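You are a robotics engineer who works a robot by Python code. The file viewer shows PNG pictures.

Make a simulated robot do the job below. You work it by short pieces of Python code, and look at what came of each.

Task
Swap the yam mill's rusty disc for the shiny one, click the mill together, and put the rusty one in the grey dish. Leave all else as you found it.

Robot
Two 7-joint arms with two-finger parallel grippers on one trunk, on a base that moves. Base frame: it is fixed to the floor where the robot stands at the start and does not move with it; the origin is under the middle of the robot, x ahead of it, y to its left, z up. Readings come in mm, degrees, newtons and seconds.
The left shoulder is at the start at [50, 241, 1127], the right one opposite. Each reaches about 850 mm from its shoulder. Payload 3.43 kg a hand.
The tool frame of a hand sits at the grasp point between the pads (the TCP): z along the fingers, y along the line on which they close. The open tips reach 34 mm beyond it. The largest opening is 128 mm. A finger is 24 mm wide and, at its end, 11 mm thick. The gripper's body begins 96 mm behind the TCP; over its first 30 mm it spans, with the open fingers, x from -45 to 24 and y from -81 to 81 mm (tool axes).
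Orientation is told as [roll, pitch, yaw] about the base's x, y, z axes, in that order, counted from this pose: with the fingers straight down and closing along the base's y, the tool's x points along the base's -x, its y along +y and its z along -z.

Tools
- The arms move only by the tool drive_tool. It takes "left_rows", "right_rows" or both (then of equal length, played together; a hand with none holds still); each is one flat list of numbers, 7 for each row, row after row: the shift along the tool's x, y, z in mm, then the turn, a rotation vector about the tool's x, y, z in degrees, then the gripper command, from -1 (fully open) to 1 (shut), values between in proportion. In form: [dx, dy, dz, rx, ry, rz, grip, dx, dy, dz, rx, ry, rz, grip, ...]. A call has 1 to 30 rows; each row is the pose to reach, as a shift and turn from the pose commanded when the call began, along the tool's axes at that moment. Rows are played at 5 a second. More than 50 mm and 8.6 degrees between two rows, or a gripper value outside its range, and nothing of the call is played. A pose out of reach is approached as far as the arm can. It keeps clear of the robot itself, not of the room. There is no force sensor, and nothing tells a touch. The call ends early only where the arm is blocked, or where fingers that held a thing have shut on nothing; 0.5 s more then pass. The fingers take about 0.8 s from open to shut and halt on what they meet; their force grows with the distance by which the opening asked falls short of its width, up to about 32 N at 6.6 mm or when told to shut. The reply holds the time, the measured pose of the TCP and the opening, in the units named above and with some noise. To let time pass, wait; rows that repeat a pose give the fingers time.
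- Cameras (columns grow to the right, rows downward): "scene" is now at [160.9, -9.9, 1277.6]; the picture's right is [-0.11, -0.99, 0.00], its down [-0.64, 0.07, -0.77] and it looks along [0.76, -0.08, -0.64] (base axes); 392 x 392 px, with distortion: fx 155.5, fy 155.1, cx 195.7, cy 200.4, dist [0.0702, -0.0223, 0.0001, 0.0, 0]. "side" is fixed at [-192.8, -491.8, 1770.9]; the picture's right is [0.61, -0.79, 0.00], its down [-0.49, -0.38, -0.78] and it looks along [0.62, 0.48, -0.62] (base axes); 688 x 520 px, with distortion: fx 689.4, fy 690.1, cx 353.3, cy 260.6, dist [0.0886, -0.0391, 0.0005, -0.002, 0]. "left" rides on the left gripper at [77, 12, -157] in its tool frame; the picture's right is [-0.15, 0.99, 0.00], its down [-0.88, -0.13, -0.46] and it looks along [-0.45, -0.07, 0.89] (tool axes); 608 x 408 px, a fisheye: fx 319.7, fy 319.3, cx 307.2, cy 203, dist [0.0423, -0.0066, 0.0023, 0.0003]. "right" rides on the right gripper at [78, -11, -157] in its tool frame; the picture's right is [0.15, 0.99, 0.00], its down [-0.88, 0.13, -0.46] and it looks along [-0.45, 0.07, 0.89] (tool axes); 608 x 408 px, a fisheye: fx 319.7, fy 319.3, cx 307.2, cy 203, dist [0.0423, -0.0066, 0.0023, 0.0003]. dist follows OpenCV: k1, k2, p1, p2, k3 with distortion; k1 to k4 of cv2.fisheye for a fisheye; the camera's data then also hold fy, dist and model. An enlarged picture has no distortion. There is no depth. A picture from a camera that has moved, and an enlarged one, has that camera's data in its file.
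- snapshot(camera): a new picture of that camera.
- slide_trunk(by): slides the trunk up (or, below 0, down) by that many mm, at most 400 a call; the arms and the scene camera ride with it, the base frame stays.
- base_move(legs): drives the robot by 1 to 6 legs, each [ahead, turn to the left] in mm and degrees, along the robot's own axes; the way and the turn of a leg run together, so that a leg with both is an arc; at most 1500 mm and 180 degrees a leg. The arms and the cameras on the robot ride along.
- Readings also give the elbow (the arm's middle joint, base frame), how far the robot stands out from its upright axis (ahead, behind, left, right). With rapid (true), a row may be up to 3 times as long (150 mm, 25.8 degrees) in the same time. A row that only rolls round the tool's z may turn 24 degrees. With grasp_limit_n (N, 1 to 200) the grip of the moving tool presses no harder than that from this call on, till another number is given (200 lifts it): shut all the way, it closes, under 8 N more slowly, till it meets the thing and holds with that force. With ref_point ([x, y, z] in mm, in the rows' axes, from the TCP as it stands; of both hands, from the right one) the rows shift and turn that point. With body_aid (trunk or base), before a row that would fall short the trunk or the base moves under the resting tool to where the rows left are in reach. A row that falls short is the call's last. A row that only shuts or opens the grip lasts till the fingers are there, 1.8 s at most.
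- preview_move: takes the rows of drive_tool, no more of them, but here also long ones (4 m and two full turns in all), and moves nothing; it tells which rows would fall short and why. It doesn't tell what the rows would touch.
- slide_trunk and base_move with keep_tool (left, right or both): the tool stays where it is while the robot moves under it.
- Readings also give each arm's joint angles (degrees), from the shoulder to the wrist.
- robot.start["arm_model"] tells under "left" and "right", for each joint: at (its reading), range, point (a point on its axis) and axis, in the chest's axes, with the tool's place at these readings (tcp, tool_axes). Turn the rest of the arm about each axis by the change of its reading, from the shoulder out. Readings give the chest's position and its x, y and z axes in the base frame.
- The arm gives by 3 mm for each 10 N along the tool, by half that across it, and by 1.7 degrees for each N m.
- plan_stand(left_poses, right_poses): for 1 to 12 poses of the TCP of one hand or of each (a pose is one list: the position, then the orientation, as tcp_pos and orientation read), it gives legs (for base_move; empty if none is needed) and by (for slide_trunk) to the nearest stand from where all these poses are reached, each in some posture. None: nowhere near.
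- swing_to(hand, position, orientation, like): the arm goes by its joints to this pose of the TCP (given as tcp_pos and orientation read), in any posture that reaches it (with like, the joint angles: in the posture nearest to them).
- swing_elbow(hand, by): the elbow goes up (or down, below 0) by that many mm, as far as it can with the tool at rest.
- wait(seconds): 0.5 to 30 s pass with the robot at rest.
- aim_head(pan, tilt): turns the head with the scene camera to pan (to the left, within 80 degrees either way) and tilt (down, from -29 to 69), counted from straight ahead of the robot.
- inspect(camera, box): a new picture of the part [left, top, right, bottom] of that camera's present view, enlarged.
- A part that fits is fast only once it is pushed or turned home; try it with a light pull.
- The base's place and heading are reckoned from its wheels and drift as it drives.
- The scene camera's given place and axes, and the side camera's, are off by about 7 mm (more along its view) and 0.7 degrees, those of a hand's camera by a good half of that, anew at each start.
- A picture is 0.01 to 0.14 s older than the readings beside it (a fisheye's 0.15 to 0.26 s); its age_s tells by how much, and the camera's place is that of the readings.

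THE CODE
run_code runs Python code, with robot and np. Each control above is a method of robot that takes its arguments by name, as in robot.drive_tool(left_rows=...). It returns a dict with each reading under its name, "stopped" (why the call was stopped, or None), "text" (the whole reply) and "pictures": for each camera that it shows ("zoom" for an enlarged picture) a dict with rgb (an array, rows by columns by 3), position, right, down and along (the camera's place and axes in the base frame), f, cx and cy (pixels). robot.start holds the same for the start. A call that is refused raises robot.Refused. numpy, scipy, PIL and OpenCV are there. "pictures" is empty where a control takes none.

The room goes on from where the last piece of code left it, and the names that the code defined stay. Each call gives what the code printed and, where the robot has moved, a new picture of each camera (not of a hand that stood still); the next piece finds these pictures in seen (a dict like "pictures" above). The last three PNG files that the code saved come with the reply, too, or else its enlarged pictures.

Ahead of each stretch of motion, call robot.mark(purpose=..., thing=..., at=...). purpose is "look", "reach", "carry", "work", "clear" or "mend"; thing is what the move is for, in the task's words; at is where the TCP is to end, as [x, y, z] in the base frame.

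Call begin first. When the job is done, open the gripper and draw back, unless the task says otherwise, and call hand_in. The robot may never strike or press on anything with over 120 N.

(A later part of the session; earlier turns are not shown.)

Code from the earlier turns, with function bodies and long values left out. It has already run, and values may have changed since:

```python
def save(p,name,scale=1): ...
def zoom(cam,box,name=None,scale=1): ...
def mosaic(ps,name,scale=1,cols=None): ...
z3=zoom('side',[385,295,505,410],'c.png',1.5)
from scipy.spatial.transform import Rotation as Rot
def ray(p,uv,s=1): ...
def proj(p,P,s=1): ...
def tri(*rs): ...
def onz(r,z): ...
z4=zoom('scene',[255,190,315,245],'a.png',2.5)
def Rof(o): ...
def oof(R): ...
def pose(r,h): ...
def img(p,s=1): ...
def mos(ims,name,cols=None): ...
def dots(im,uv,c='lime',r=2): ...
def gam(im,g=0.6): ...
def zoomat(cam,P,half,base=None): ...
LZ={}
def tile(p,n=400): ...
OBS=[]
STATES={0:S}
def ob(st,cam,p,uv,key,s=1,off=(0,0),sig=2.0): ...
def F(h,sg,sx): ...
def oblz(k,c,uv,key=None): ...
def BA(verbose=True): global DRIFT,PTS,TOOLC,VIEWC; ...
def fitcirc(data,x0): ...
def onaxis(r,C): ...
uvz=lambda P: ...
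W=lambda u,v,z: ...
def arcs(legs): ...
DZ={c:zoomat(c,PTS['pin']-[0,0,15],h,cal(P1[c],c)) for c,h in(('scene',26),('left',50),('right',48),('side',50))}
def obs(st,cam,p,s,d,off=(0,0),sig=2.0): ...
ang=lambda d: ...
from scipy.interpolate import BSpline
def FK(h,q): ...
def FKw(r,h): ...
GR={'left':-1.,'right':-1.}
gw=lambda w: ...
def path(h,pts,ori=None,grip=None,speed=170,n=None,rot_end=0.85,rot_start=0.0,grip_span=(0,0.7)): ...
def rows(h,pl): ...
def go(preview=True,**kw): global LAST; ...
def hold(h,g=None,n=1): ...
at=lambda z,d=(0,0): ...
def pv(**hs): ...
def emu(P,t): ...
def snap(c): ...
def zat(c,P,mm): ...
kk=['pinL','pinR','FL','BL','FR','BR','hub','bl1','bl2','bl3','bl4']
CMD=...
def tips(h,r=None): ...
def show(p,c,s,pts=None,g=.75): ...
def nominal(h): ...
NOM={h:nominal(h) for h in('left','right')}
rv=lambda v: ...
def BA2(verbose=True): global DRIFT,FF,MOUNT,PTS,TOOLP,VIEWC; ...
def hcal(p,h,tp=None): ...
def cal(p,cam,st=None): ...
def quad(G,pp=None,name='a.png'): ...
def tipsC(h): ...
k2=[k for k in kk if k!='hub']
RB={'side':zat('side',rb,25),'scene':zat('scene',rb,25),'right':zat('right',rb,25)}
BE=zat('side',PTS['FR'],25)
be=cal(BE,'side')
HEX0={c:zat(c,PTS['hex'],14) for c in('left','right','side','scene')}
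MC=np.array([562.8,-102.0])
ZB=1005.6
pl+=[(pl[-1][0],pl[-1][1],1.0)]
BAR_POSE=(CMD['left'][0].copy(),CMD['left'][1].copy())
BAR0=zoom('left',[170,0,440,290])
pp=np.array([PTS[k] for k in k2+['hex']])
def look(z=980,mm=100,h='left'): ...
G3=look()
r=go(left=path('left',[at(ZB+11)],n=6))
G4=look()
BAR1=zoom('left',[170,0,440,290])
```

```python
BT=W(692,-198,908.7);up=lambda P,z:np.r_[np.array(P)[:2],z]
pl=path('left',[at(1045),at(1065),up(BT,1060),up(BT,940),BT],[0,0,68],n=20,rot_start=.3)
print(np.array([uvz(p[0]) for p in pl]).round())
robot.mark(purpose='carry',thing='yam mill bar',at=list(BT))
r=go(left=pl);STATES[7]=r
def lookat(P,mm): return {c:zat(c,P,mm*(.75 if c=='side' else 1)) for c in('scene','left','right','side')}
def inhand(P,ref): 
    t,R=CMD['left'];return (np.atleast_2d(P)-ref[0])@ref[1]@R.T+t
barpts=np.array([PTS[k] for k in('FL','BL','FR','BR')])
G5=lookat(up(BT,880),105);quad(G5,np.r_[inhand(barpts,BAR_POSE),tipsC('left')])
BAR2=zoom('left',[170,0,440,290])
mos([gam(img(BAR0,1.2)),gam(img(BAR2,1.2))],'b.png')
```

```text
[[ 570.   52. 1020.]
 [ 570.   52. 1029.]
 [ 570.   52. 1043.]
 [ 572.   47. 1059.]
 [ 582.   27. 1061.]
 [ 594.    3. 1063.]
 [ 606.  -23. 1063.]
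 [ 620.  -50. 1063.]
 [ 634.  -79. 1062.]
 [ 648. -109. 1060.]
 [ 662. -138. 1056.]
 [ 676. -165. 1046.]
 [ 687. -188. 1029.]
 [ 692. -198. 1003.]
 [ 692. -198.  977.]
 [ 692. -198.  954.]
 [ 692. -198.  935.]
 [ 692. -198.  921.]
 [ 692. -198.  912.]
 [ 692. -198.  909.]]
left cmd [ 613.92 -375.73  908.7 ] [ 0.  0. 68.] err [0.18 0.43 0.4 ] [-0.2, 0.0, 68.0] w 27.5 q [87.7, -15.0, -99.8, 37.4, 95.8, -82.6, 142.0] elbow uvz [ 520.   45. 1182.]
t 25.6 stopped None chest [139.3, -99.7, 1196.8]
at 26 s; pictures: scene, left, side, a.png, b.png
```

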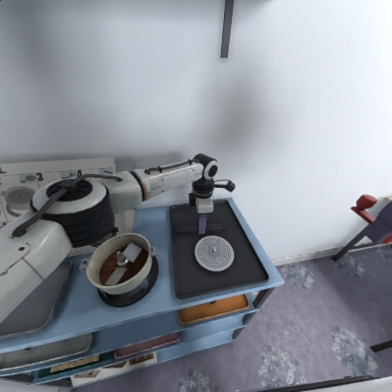

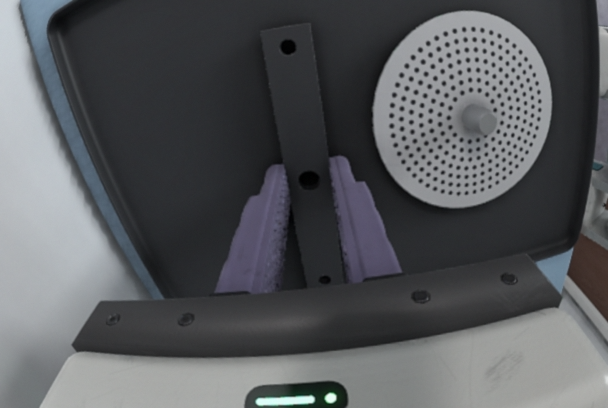

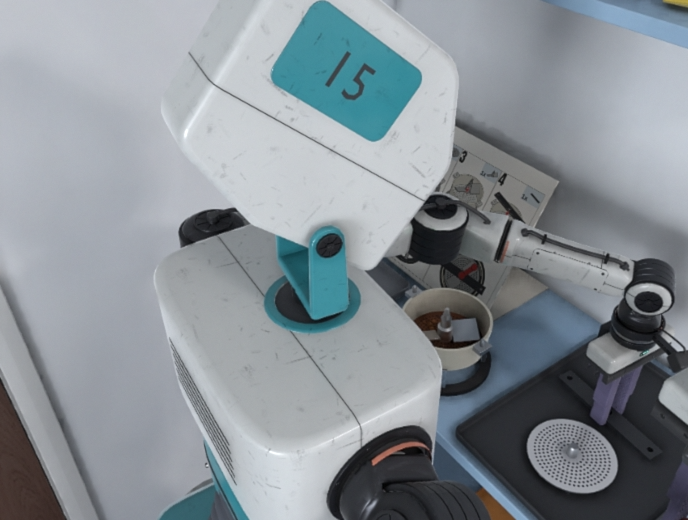

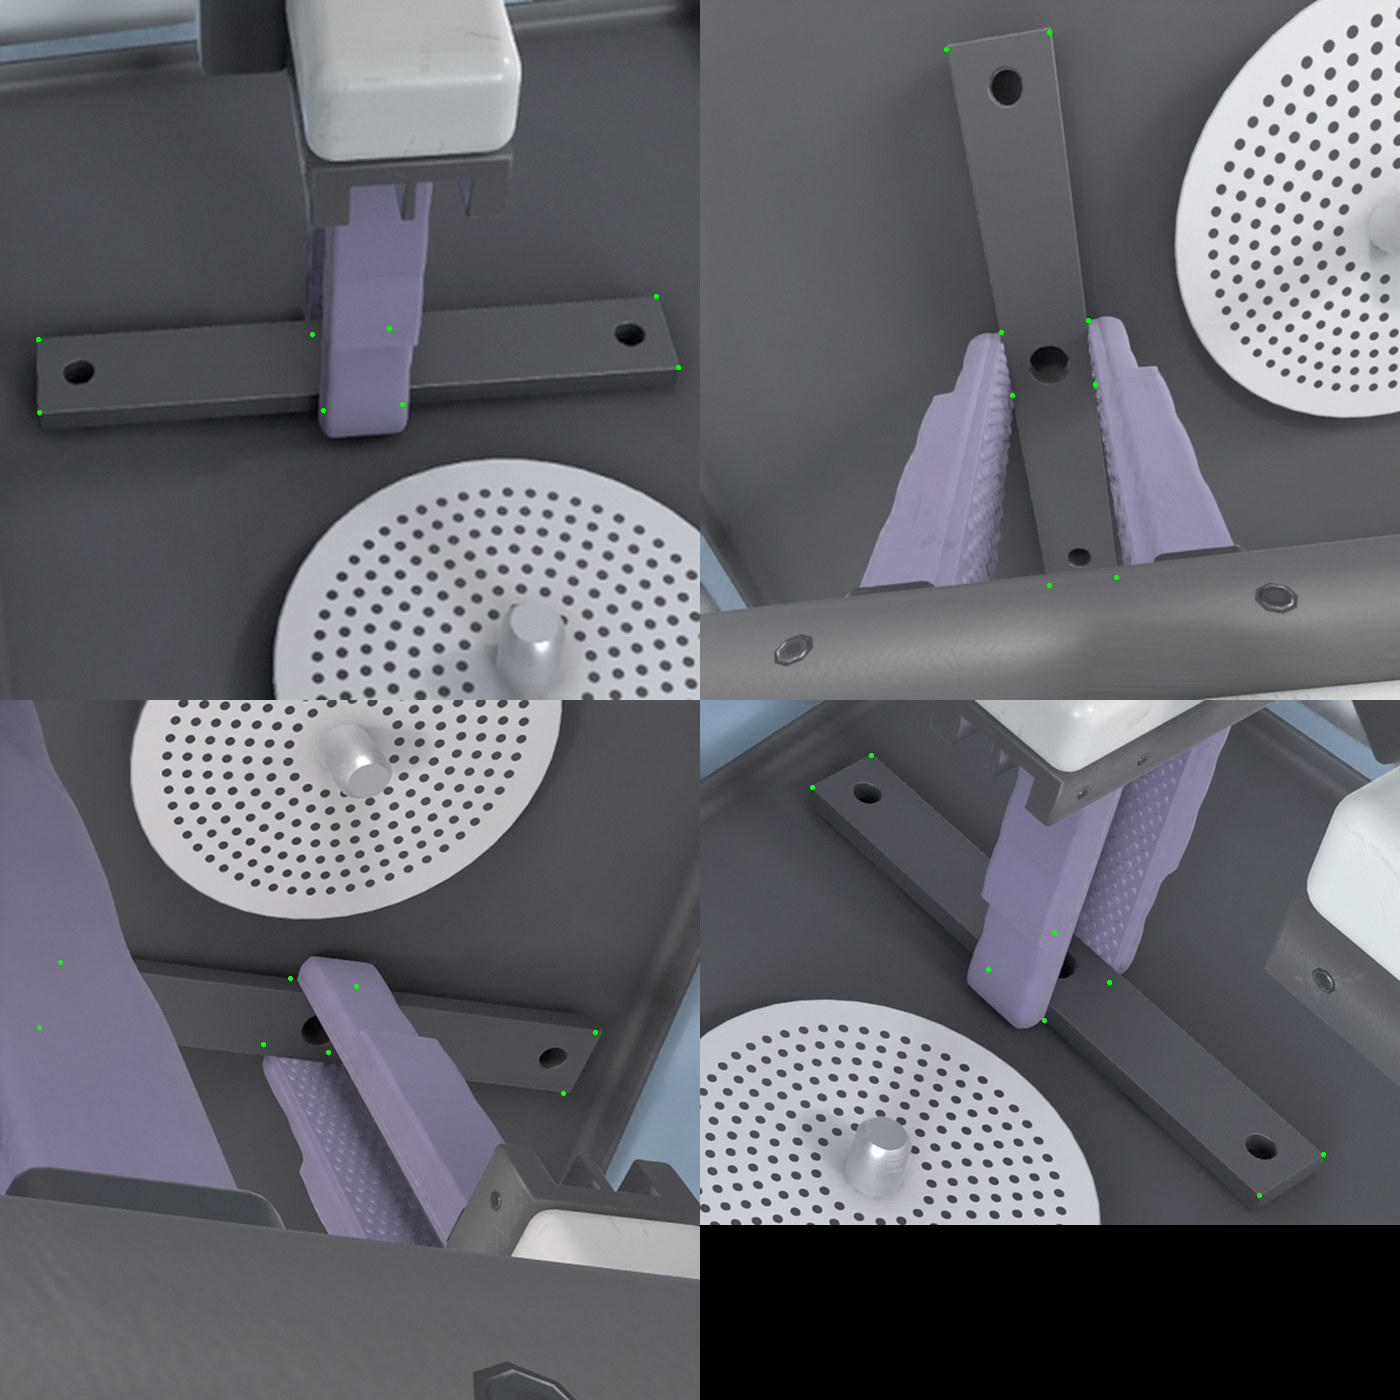

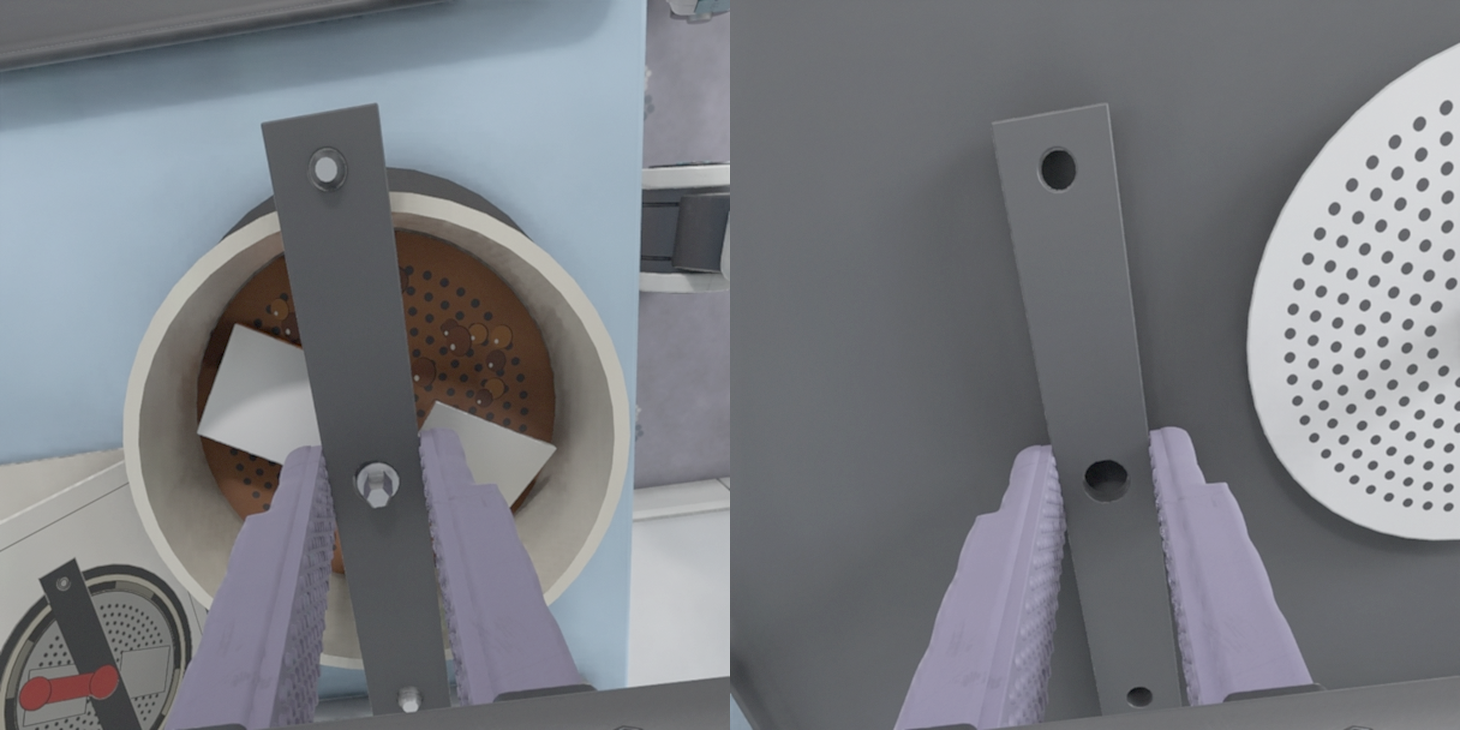

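```python
robot.mark(purpose='clear',thing='yam mill bar',at=list(up(BT,960)))
r=go(left=hold('left',gw(40)));STATES[8]=r
BT_POSE=(CMD['left'][0].copy(),CMD['left'][1].copy())
BAR3=zoom('left',[170,0,440,290])
mos([gam(img(BAR2,1.2)),gam(img(BAR3,1.2))],'b.png')
RO={'scene':zat('scene',at(958),50),'side':zat('side',at(958),40),'right':zat('right',at(958),45)}
SH=zat('left',PTS['pin']-[0,0,15],65)
axp=np.array([at(z) for z in range(920,1000,10)])
mos([show(p,c,800/p['rgb'].shape[1],axp) for c,p in RO.items()]+[show(SH,'left',800/608,[PTS['pin']])],'a.png',2)
```

```text
left cmd [ 613.92 -375.73  908.7 ] [ 0.  0. 68.] err [0.28 0.53 0.5 ] [-0.2, 0.0, 68.0] w 40.6 q [87.7, -15.0, -99.8, 37.5, 95.8, -82.6, 142.1] elbow uvz [ 520.   45. 1182.]
t 26.4 stopped None chest [139.3, -99.6, 1196.8]
at 26 s; pictures: scene, left, side, b.png, a.png
```

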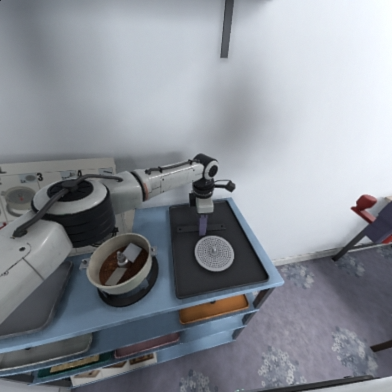

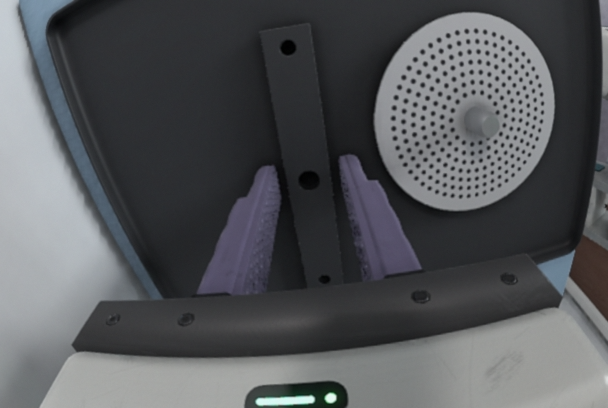

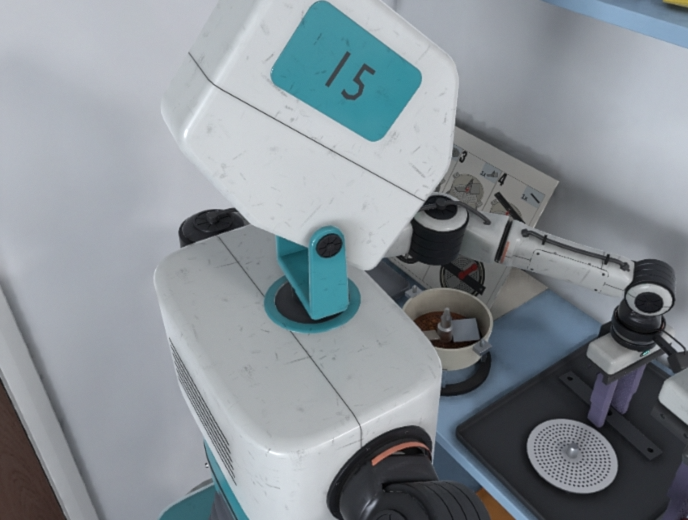

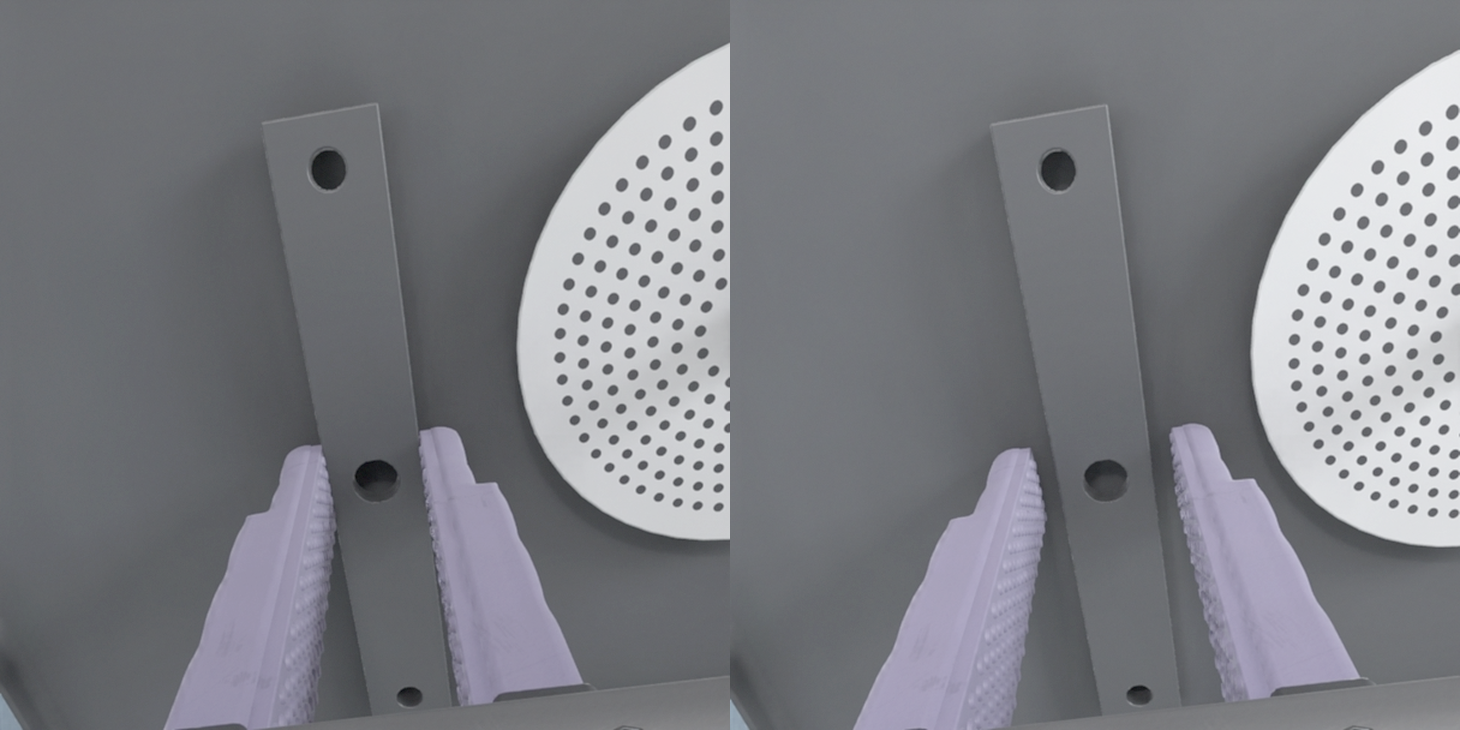

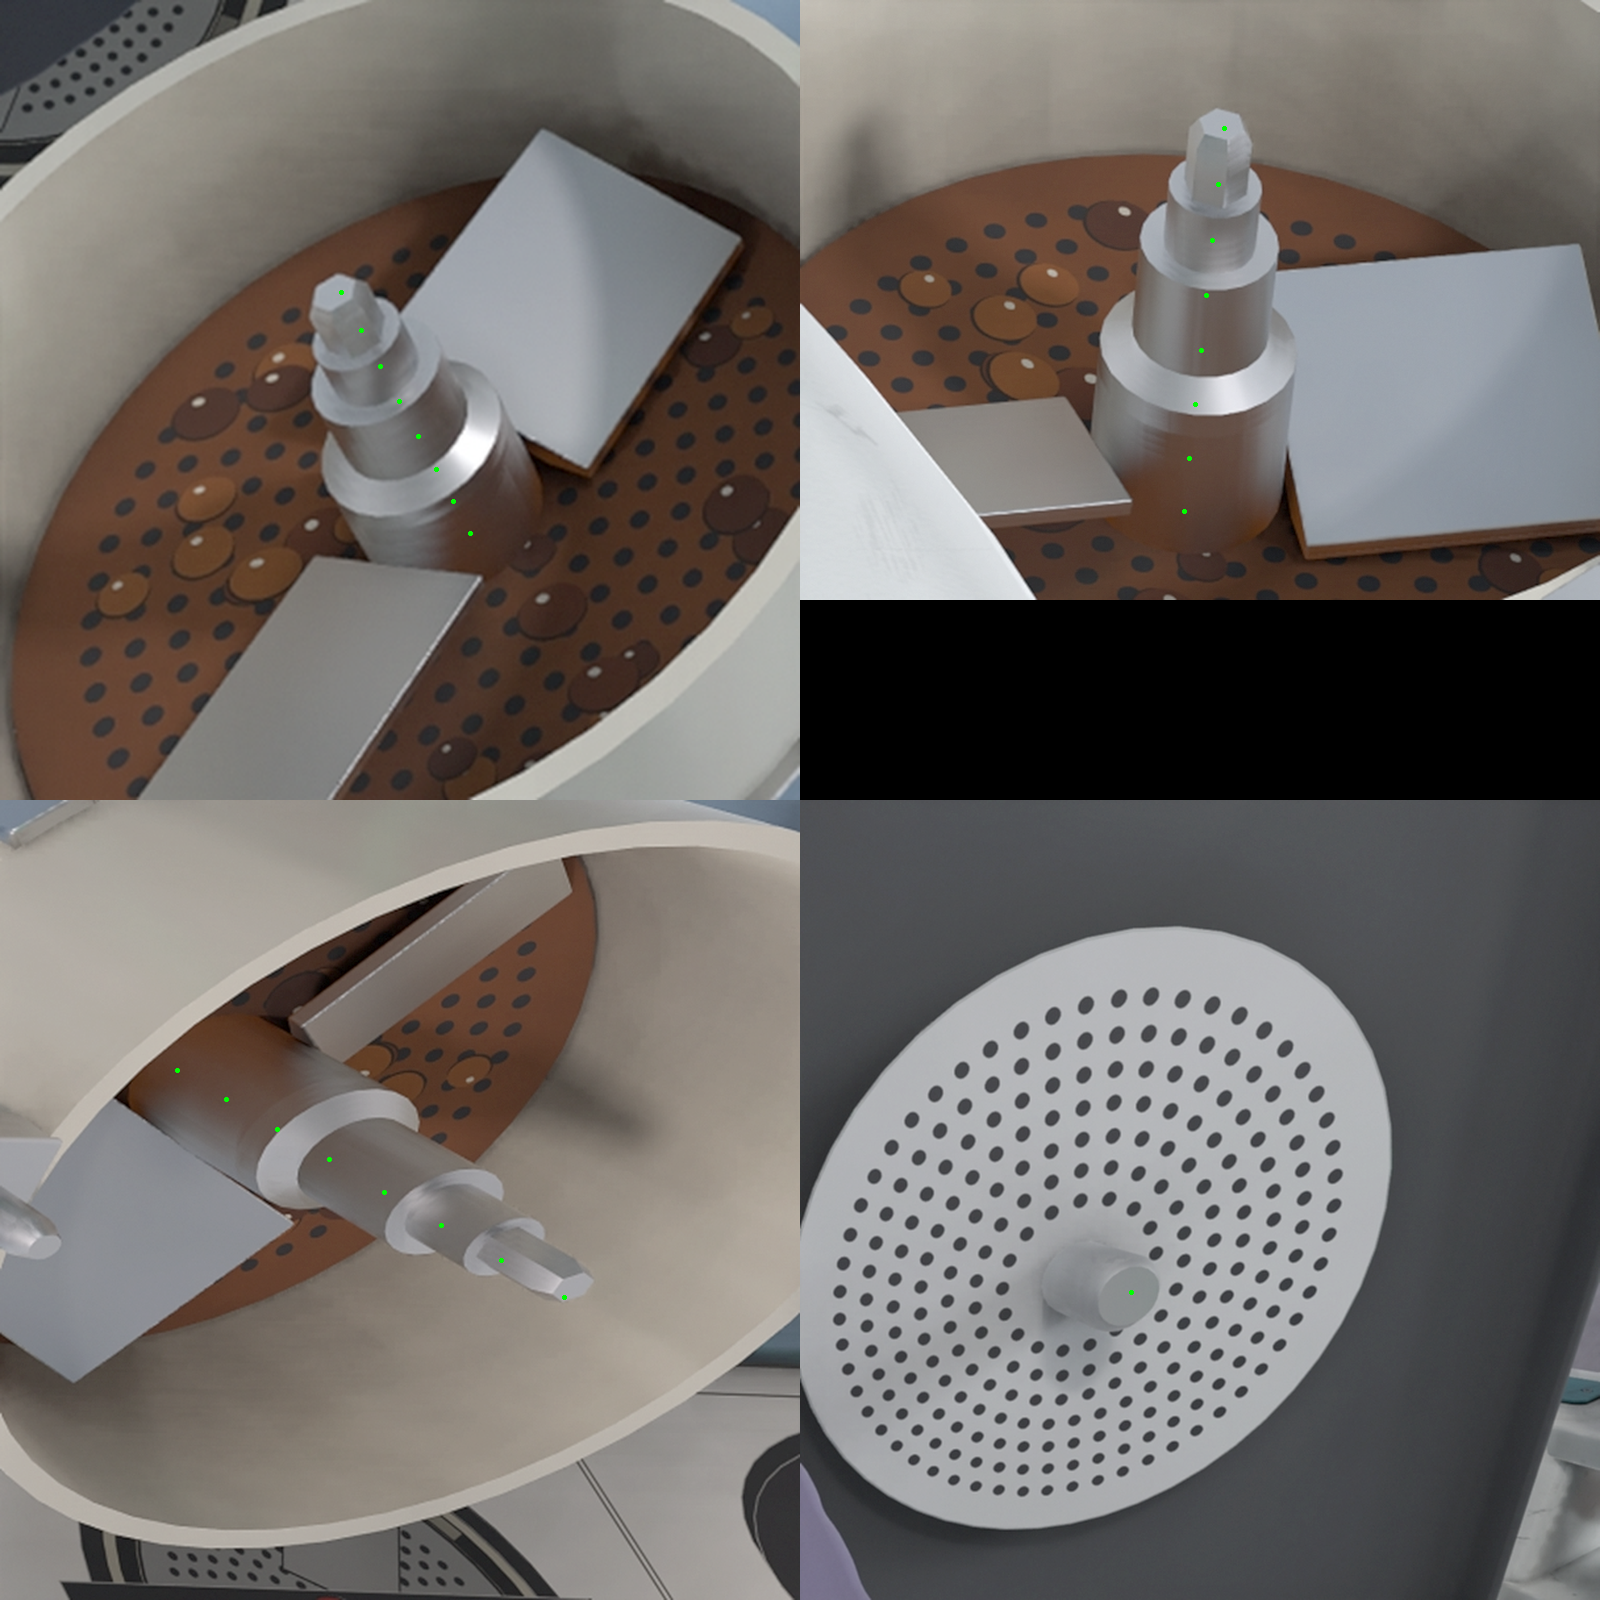

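```python
a_,b_=cal(RO['scene'],'scene'),cal(RO['side'],'side')
for p,q in(((116,586),(129,279)),((247,565),(217,365)),((727,491),(710,556)),((197,542),(210,306)),((199,402),(324,211))):
    print(tri(ray(a_,p,800/392),ray(b_,q,800/688)))
c3=cal(z3,'side')
rs=[np.linalg.norm(onaxis(ray(c3,uv,1.5),MC)[:2]-MC) for uv in((177,420),(827,445))];print(rs)
def oncyl(r,C,R):
    o,d=r;a=d[:2]@d[:2];b=2*(o[:2]-C)@d[:2];c=(o[:2]-C)@(o[:2]-C)-R*R;return o+d*(-b-np.sqrt(b*b-4*a*c))/2/a
print([oncyl(ray(c3,uv,1.5),MC,np.mean(rs)) for uv in((530,682),(440,675),(600,675))])
sh=hcal(SH,'left')
print(fitcirc([(cal(DZ['side'],'side'),600/688,[(99,205),(260,78),(502,282),(440,160),(140,115)]),(cal(DZ['scene'],'scene',1),600/392,[(99,345),(315,152),(545,355),(325,549)]),(sh,800/608,[(370,126),(591,350),(220,729),(100,295)])],[501,-363,886,66]))
def path(h,pts,ori=None,grip=None,speed=170,n=None,rot_end=0.85,rot_start=0.0,grip_span=(0,0.7),soft=1.4):
    p0,Ra=CMD[h];cp=np.array([p0]+[np.array(p,float) for p in pts]);k=min(2,len(cp)-1)
    kn=np.r_[[0]*k,np.linspace(0,1,len(cp)-k+1),[1]*k];c=BSpline(kn,cp,k)(np.linspace(0,1,600))
    s=np.r_[0,np.cumsum(np.linalg.norm(np.diff(c,axis=0),axis=1))];L=s[-1]
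    Rb=Ra if ori is None else Rof(ori);rv=Rot.from_matrix(Ra.T@Rb).as_rotvec()
    sm=lambda t:(lambda x:x*x*(3-2*x))(np.clip(t,0,1))
    out=[];g1=GR[h] if grip is None else grip
    for i in range(1,n+1):
        t=i/n;d=sm(1-(1-t**(1+(soft-1)/2))**soft)*L
        P=np.array([np.interp(d,s,c[:,j]) for j in range(3)]) if L>1e-6 else p0.copy()
        out.append((P,Ra@Rot.from_rotvec(rv*sm((t-rot_start)/(rot_end-rot_start))).as_matrix(),GR[h]+(g1-GR[h])*sm((t-grip_span[0])/(grip_span[1]-grip_span[0]))))
    return out
RC=np.array([-0.5,0.0])
robot.mark(purpose='reach',thing='yam mill rotor',at=list(at(987)))
pl=path('left',[up(BT,950),up(BT,1075),at(1080,RC),at(1030,RC)],n=17)
print(np.array([uvz(p[0]) for p in pl]).round())
r=go(left=pl);STATES[9]=r
pp=np.r_[[PTS[k] for k in('pinL','pinR','hex','bl1','bl2','bl3','bl4','bl6')],tipsC('left')]
G6=look();quad(G6,pp)
```

```text
(array([577.73, -51.52, 922.8 ]), [0.14496245478221298, 0.14496245478230388])
(array([572.85, -69.51, 920.8 ]), [0.3029081622119344, 0.3029081622120674])
(array([ 544.59, -148.04,  947.  ]), [11.108122088076817, 11.108122088076739])
(array([579.09, -63.76, 923.59]), [0.16598960586473435, 0.16598960586468148])
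(array([604.47, -66.62, 924.02]), [0.03910749295764619, 0.039107492957910765])
[np.float64(83.75397379493207), np.float64(83.46685333346001)]
[array([ 495.88, -152.12,  869.97]), array([ 485.06, -132.78,  869.19]), array([ 507.84, -165.01,  870.38])]
(array([ 501.26, -362.59,  885.32,   64.64]), array([ 0.1,  0.1,  0.7, -1.6,  0.1, -0. ,  1. ,  1.1,  0. ,  0.1, -1.1,
        0.2, -4.7]))
[[ 692. -198.  911.]
 [ 692. -198.  922.]
 [ 692. -198.  942.]
 [ 692. -198.  970.]
 [ 692. -198. 1006.]
 [ 687. -187. 1044.]
 [ 670. -154. 1066.]
 [ 651. -114. 1075.]
 [ 631.  -75. 1077.]
 [ 613.  -38. 1077.]
 [ 598.   -6. 1074.]
 [ 585.   21. 1067.]
 [ 575.   39. 1056.]
 [ 571.   49. 1044.]
 [ 569.   52. 1035.]
 [ 569.   52. 1031.]
 [ 569.   52. 1030.]]
left cmd [ 562.3 -102.  1030. ] [ 0.  0. 68.] err [ 0.8  1.5 -0.1] [-0.1, -0.1, 68.3] w 40.6 q [104.8, 42.4, -93.9, 115.3, 102.3, -90.9, 162.4] elbow uvz [ 492.  343. 1259.]
t 30.2 stopped None chest [139.3, -99.6, 1196.6]
at 30 s; pictures: scene, left, side, a.png
```

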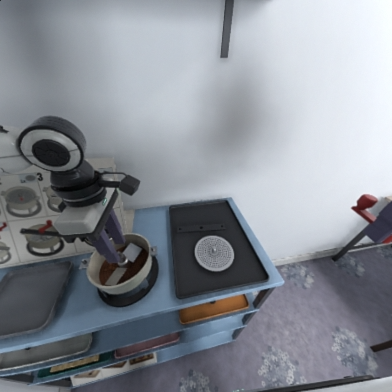

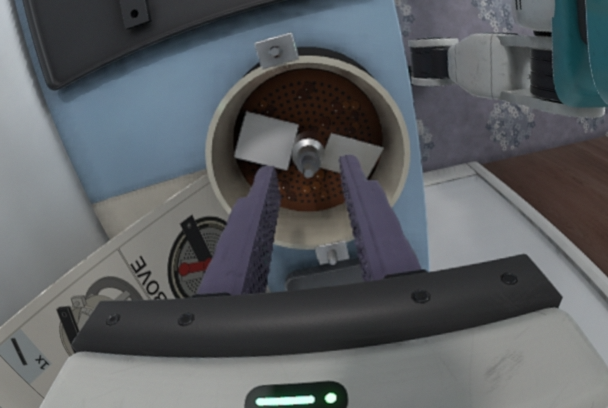

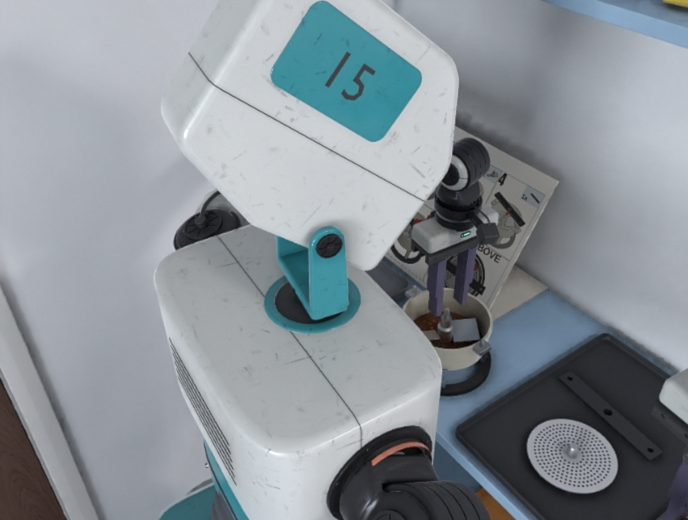

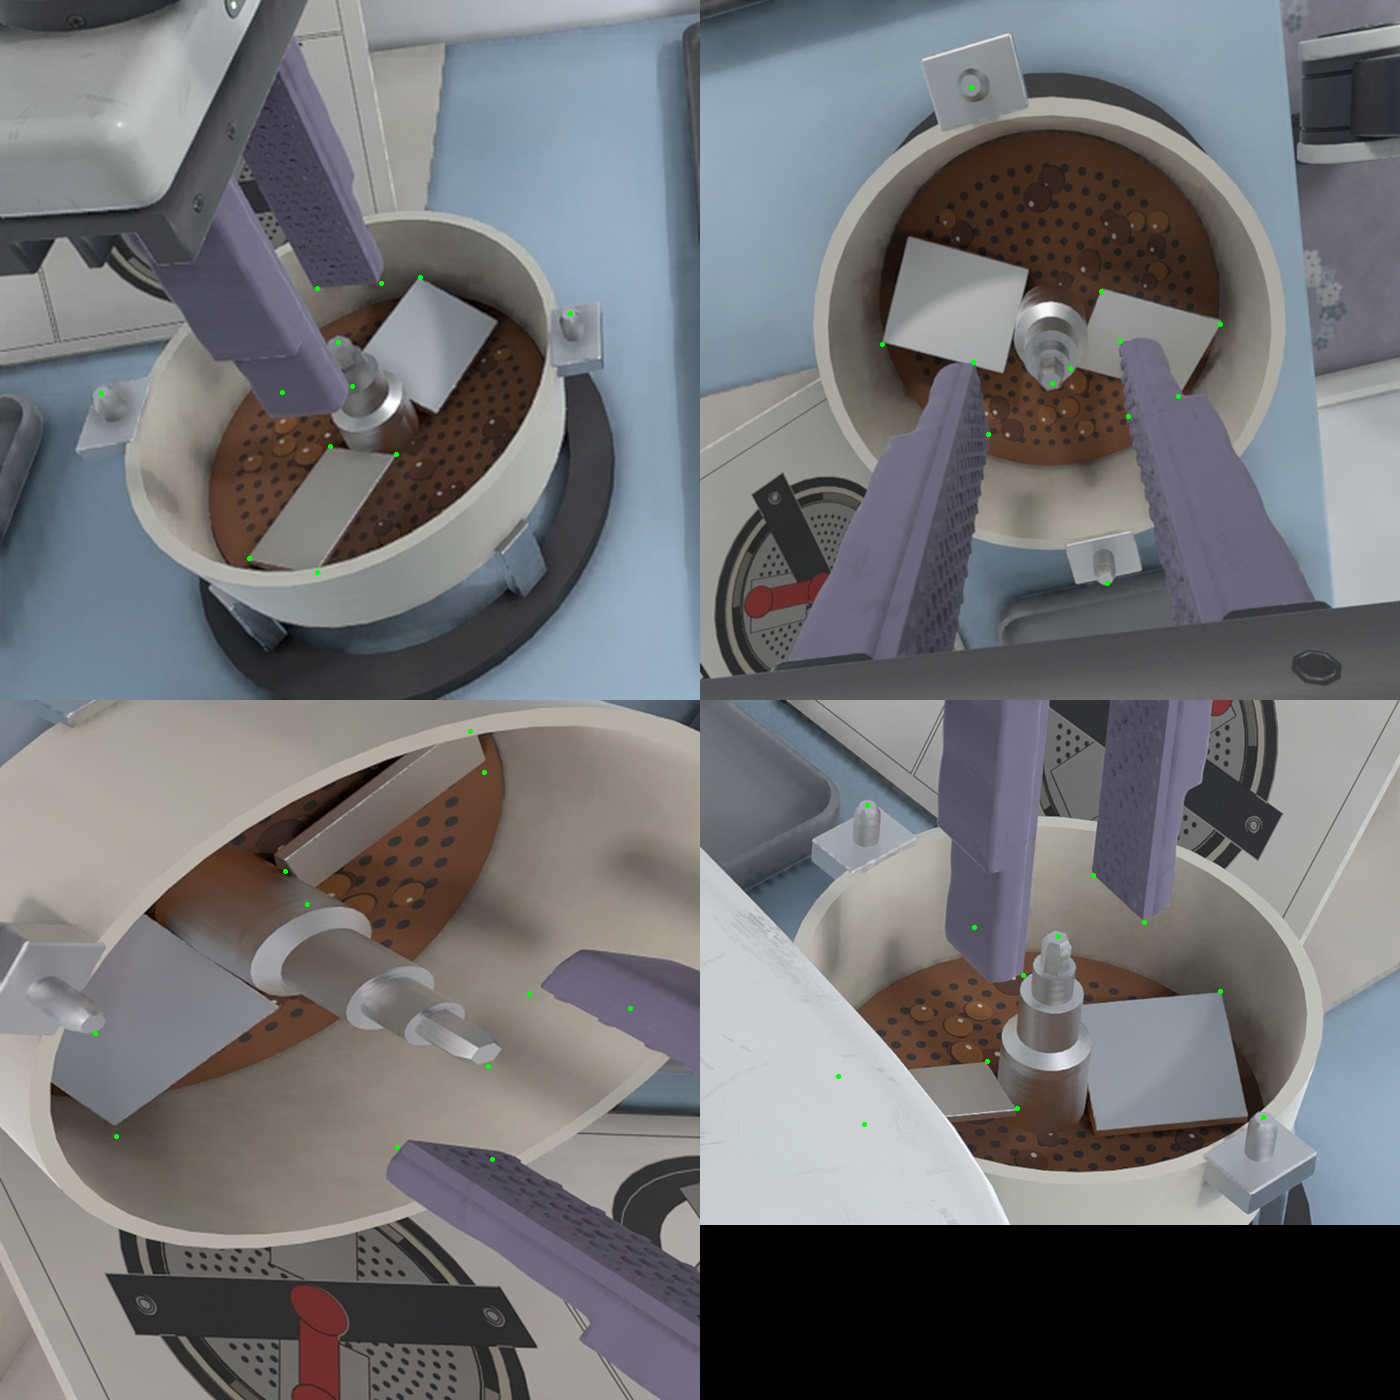

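```python
ZR=986.3;RC=np.array([-0.6,-0.3])
pl=path('left',[at(ZR,RC)],grip=gw(30),n=5)
pl+=[(pl[-1][0],pl[-1][1],1.0)]
r=go(left=pl);STATES[10]=r
ROT_POSE=(CMD['left'][0].copy(),CMD['left'][1].copy())
ROT0=zoom('left',[170,0,440,290]);G7=look(960)
robot.mark(purpose='work',thing='yam mill rotor',at=list(at(ZR+70)))
r=go(left=path('left',[at(ZR+12,RC)],n=6))
ROT1=zoom('left',[170,0,440,290])
pp=np.array([PTS[k] for k in('pinL','pinR','hex','bl1','bl2','bl3','bl4','bl6')])
G8=look(960);quad(G7,pp,'c.png');quad(G8,pp)
mos([gam(img(ROT0,1.2)),gam(img(ROT1,1.2))],'b.png')
```

```text
left cmd [ 562.2 -102.3  986.3] [ 0.  0. 68.] err [ 1.3 -0.1  1.4] [-0.2, 0.0, 68.1] w 17.4 q [100.1, 42.4, -96.4, 116.4, 96.7, -87.0, 163.2] elbow uvz [ 495.  344. 1237.]
t 32.2 stopped None chest [139.4, -100.1, 1196.9]
left cmd [ 562.2 -102.3  998.3] [ 0.  0. 68.] err [ 0.5  0.1 -0.3] [-0.1, -0.1, 68.1] w 17.4 q [101.0, 42.5, -95.5, 116.2, 98.1, -88.3, 163.0] elbow uvz [ 494.  344. 1241.]
t 33.7 stopped None chest [139.8, -100.0, 1196.8]
at 34 s; pictures: scene, left, side, c.png, a.png, b.png
```

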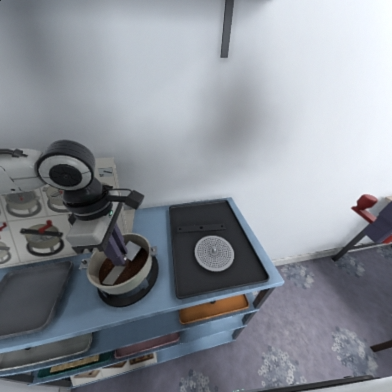

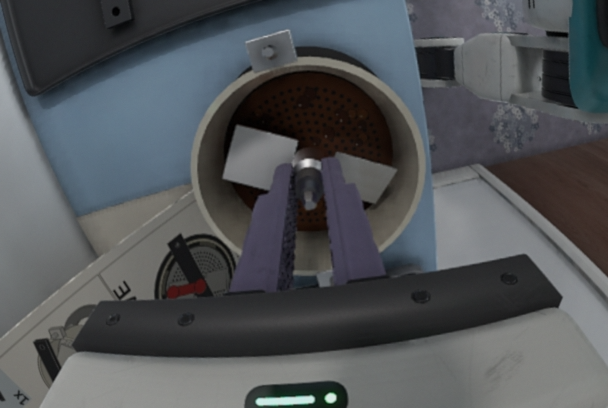

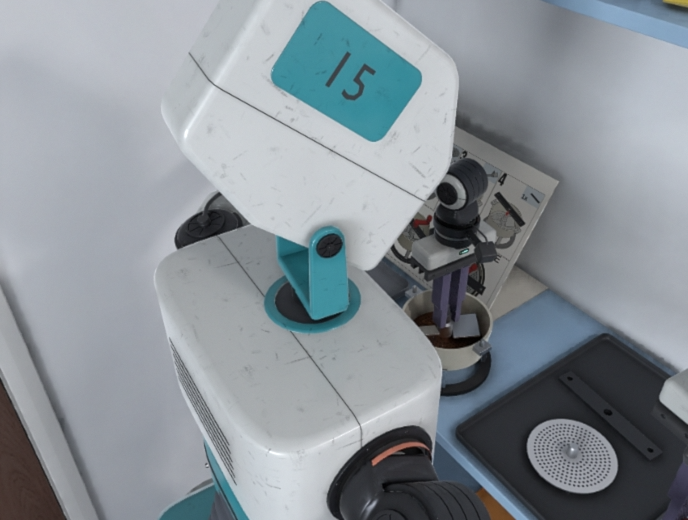

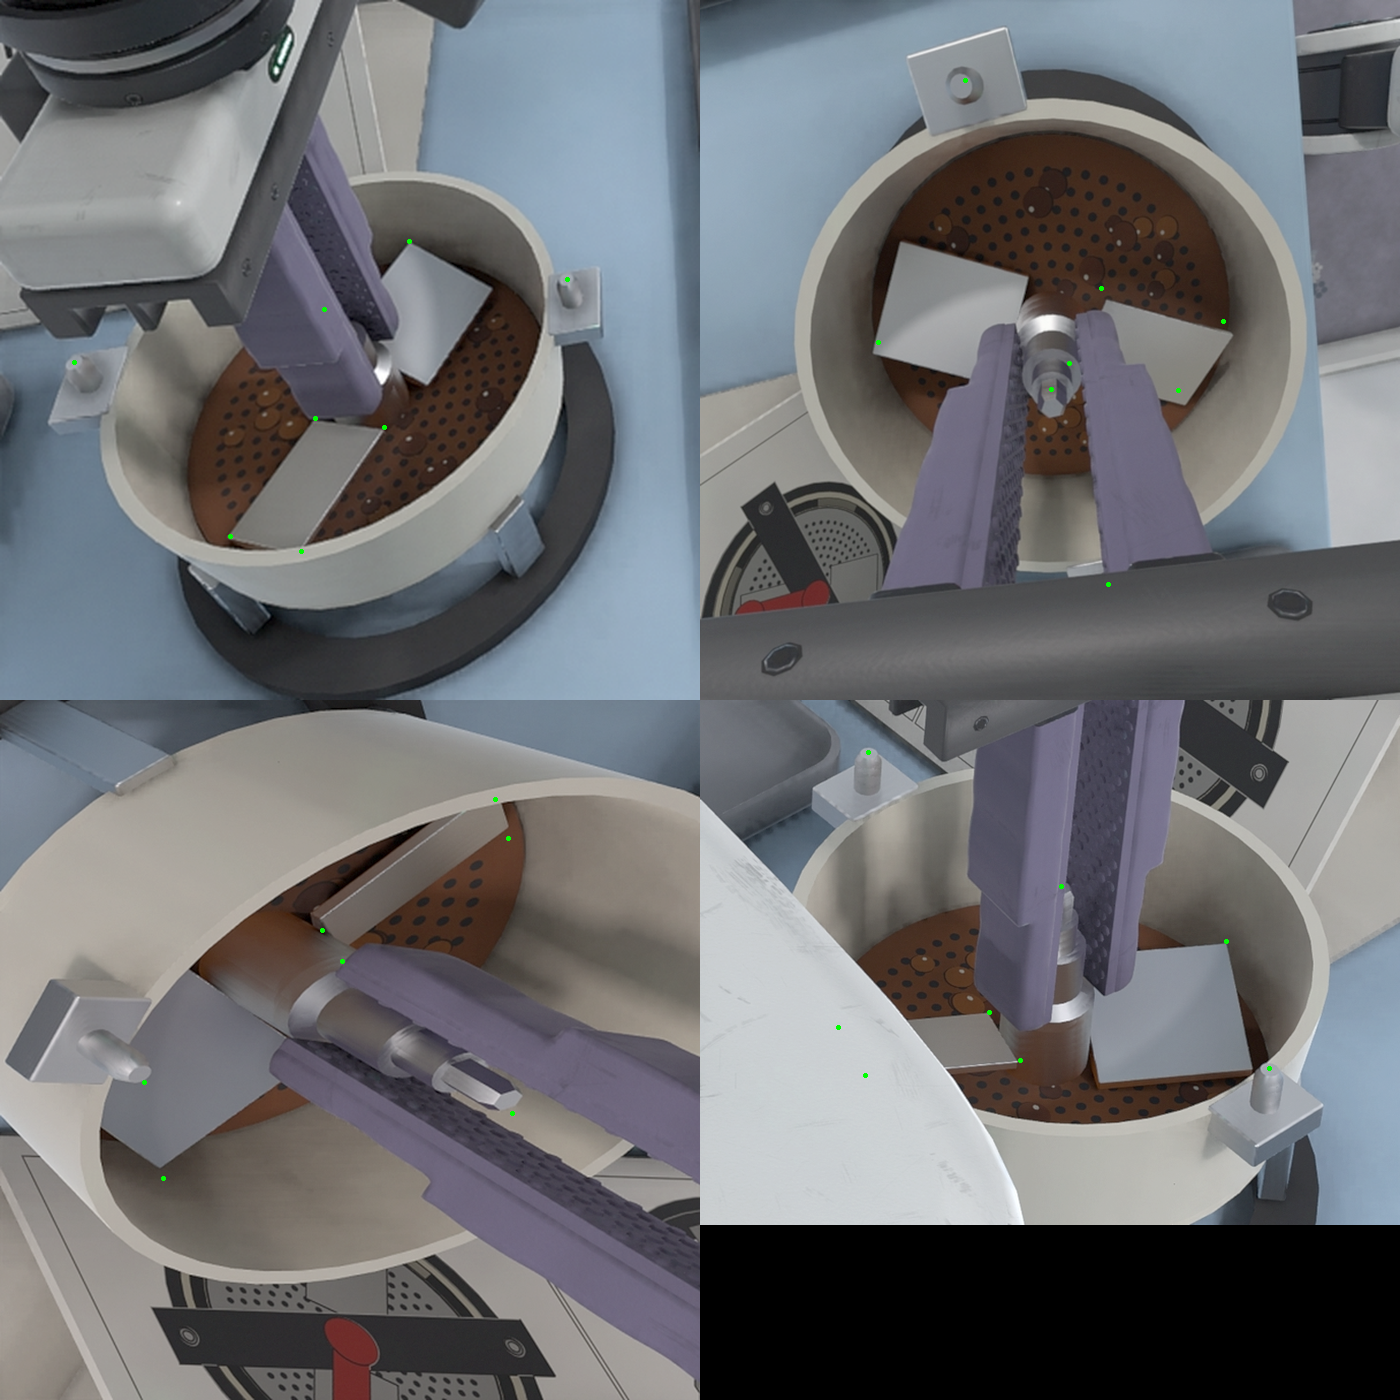

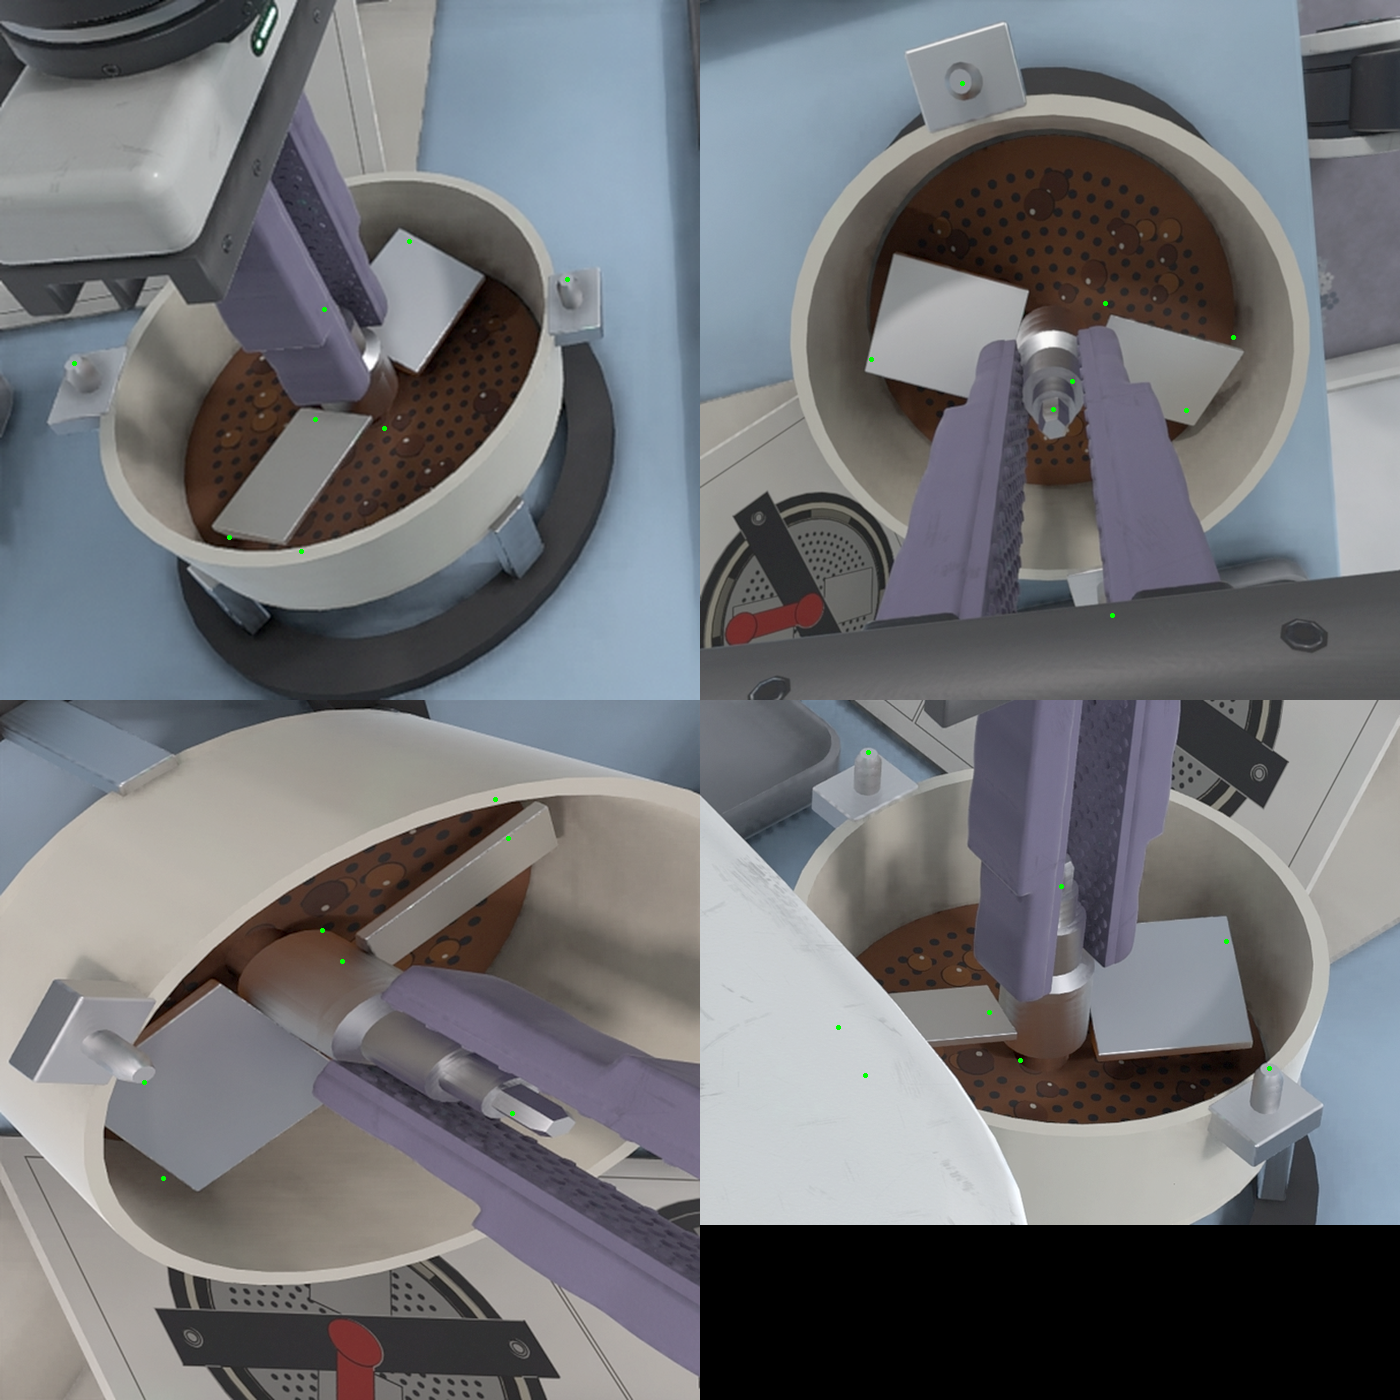

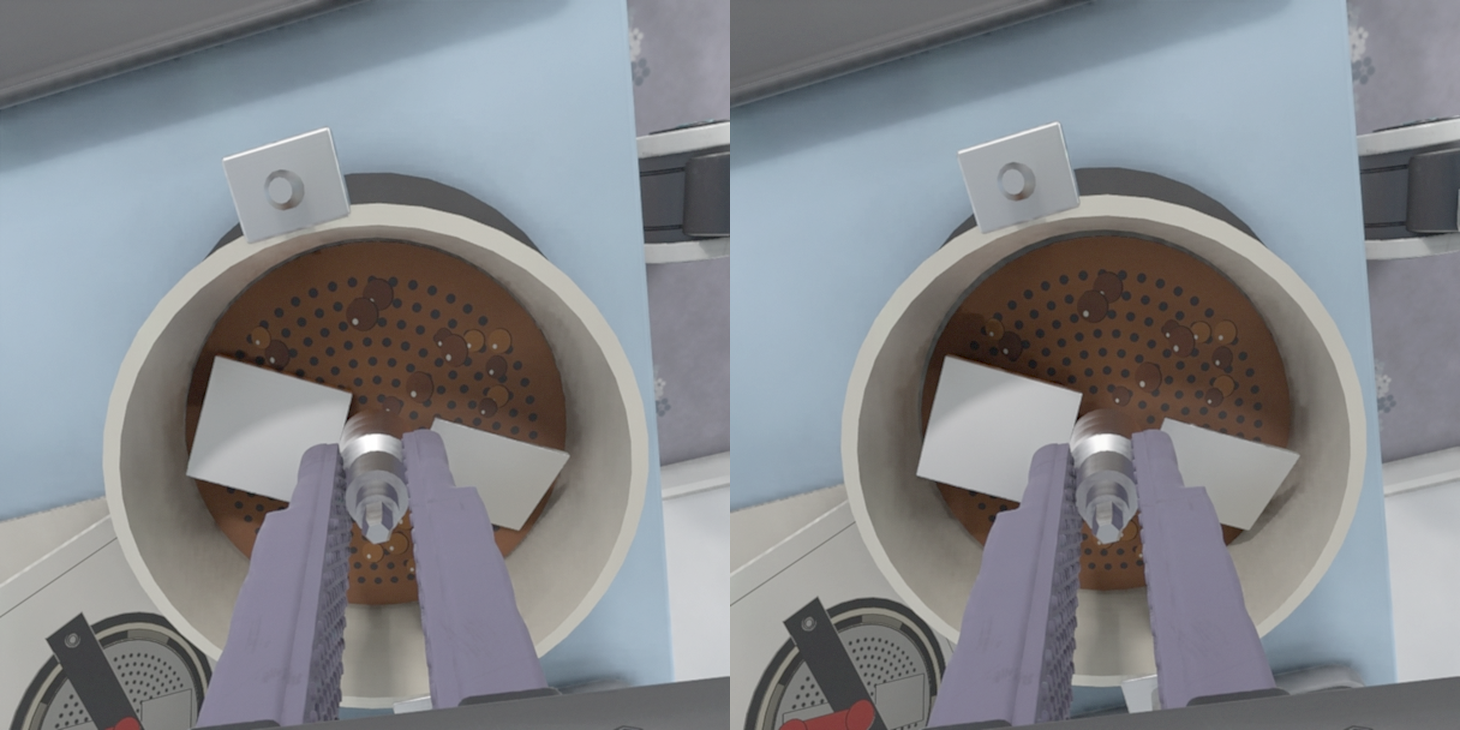

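```python
RT=W(722,-15,931.0)
g6=hcal(G8['left'],'left');print([uvz(onz(ray(g6,uv,700/608),868.5)) for uv in((0,400),(90,385))])
pl=path('left',[at(1050,RC),at(1085,RC),up(RT,1085),up(RT,1020),RT],n=20)
print(np.array([uvz(p[0]) for p in pl]).round(1))
robot.mark(purpose='carry',thing='yam mill rotor',at=list(RT))
r=go(left=pl);STATES[11]=r
rotpts=np.array([PTS[k] for k in('hex','bl1','bl2','bl3','bl4','bl6')])
G9=lookat(up(RT,890),70);quad(G9,inhand(rotpts,ROT_POSE))
ROT2=zoom('left',[170,0,440,290])
mos([gam(img(ROT1,1.2)),gam(img(ROT2,1.2))],'b.png')
```

```text
[array([742.09,  61.79, 868.5 ]), array([698.03,  65.6 , 868.5 ])]
[[ 569.1   51.7  999.9]
 [ 569.1   51.7 1006.4]
 [ 569.1   51.7 1018.6]
 [ 569.1   51.7 1036.4]
 [ 569.1   51.7 1059.3]
 [ 581.7   46.2 1078.8]
 [ 609.1   34.2 1083.7]
 [ 638.8   21.3 1085. ]
 [ 669.3    8.  1084.1]
 [ 699.1   -5.  1078.3]
 [ 721.1  -14.6 1059.3]
 [ 722.   -15.  1029.9]
 [ 722.   -15.  1003.6]
 [ 722.   -15.   981.1]
 [ 722.   -15.   962.8]
 [ 722.   -15.   948.9]
 [ 722.   -15.   939.4]
 [ 722.   -15.   933.8]
 [ 722.   -15.   931.4]
 [ 722.   -15.   931. ]]
left cmd [ 691.73 -207.4   931.  ] [ 0.  0. 68.] err [2.57 0.2  1.6 ] [-0.2, -0.1, 68.1] w 17.4 q [92.3, 18.8, -99.3, 70.1, 94.9, -82.8, 140.6] elbow uvz [ 547.  220. 1207.]
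t 37.9 stopped None chest [139.4, -100.7, 1196.0]
at 38 s; pictures: scene, left, side, a.png, b.png
```

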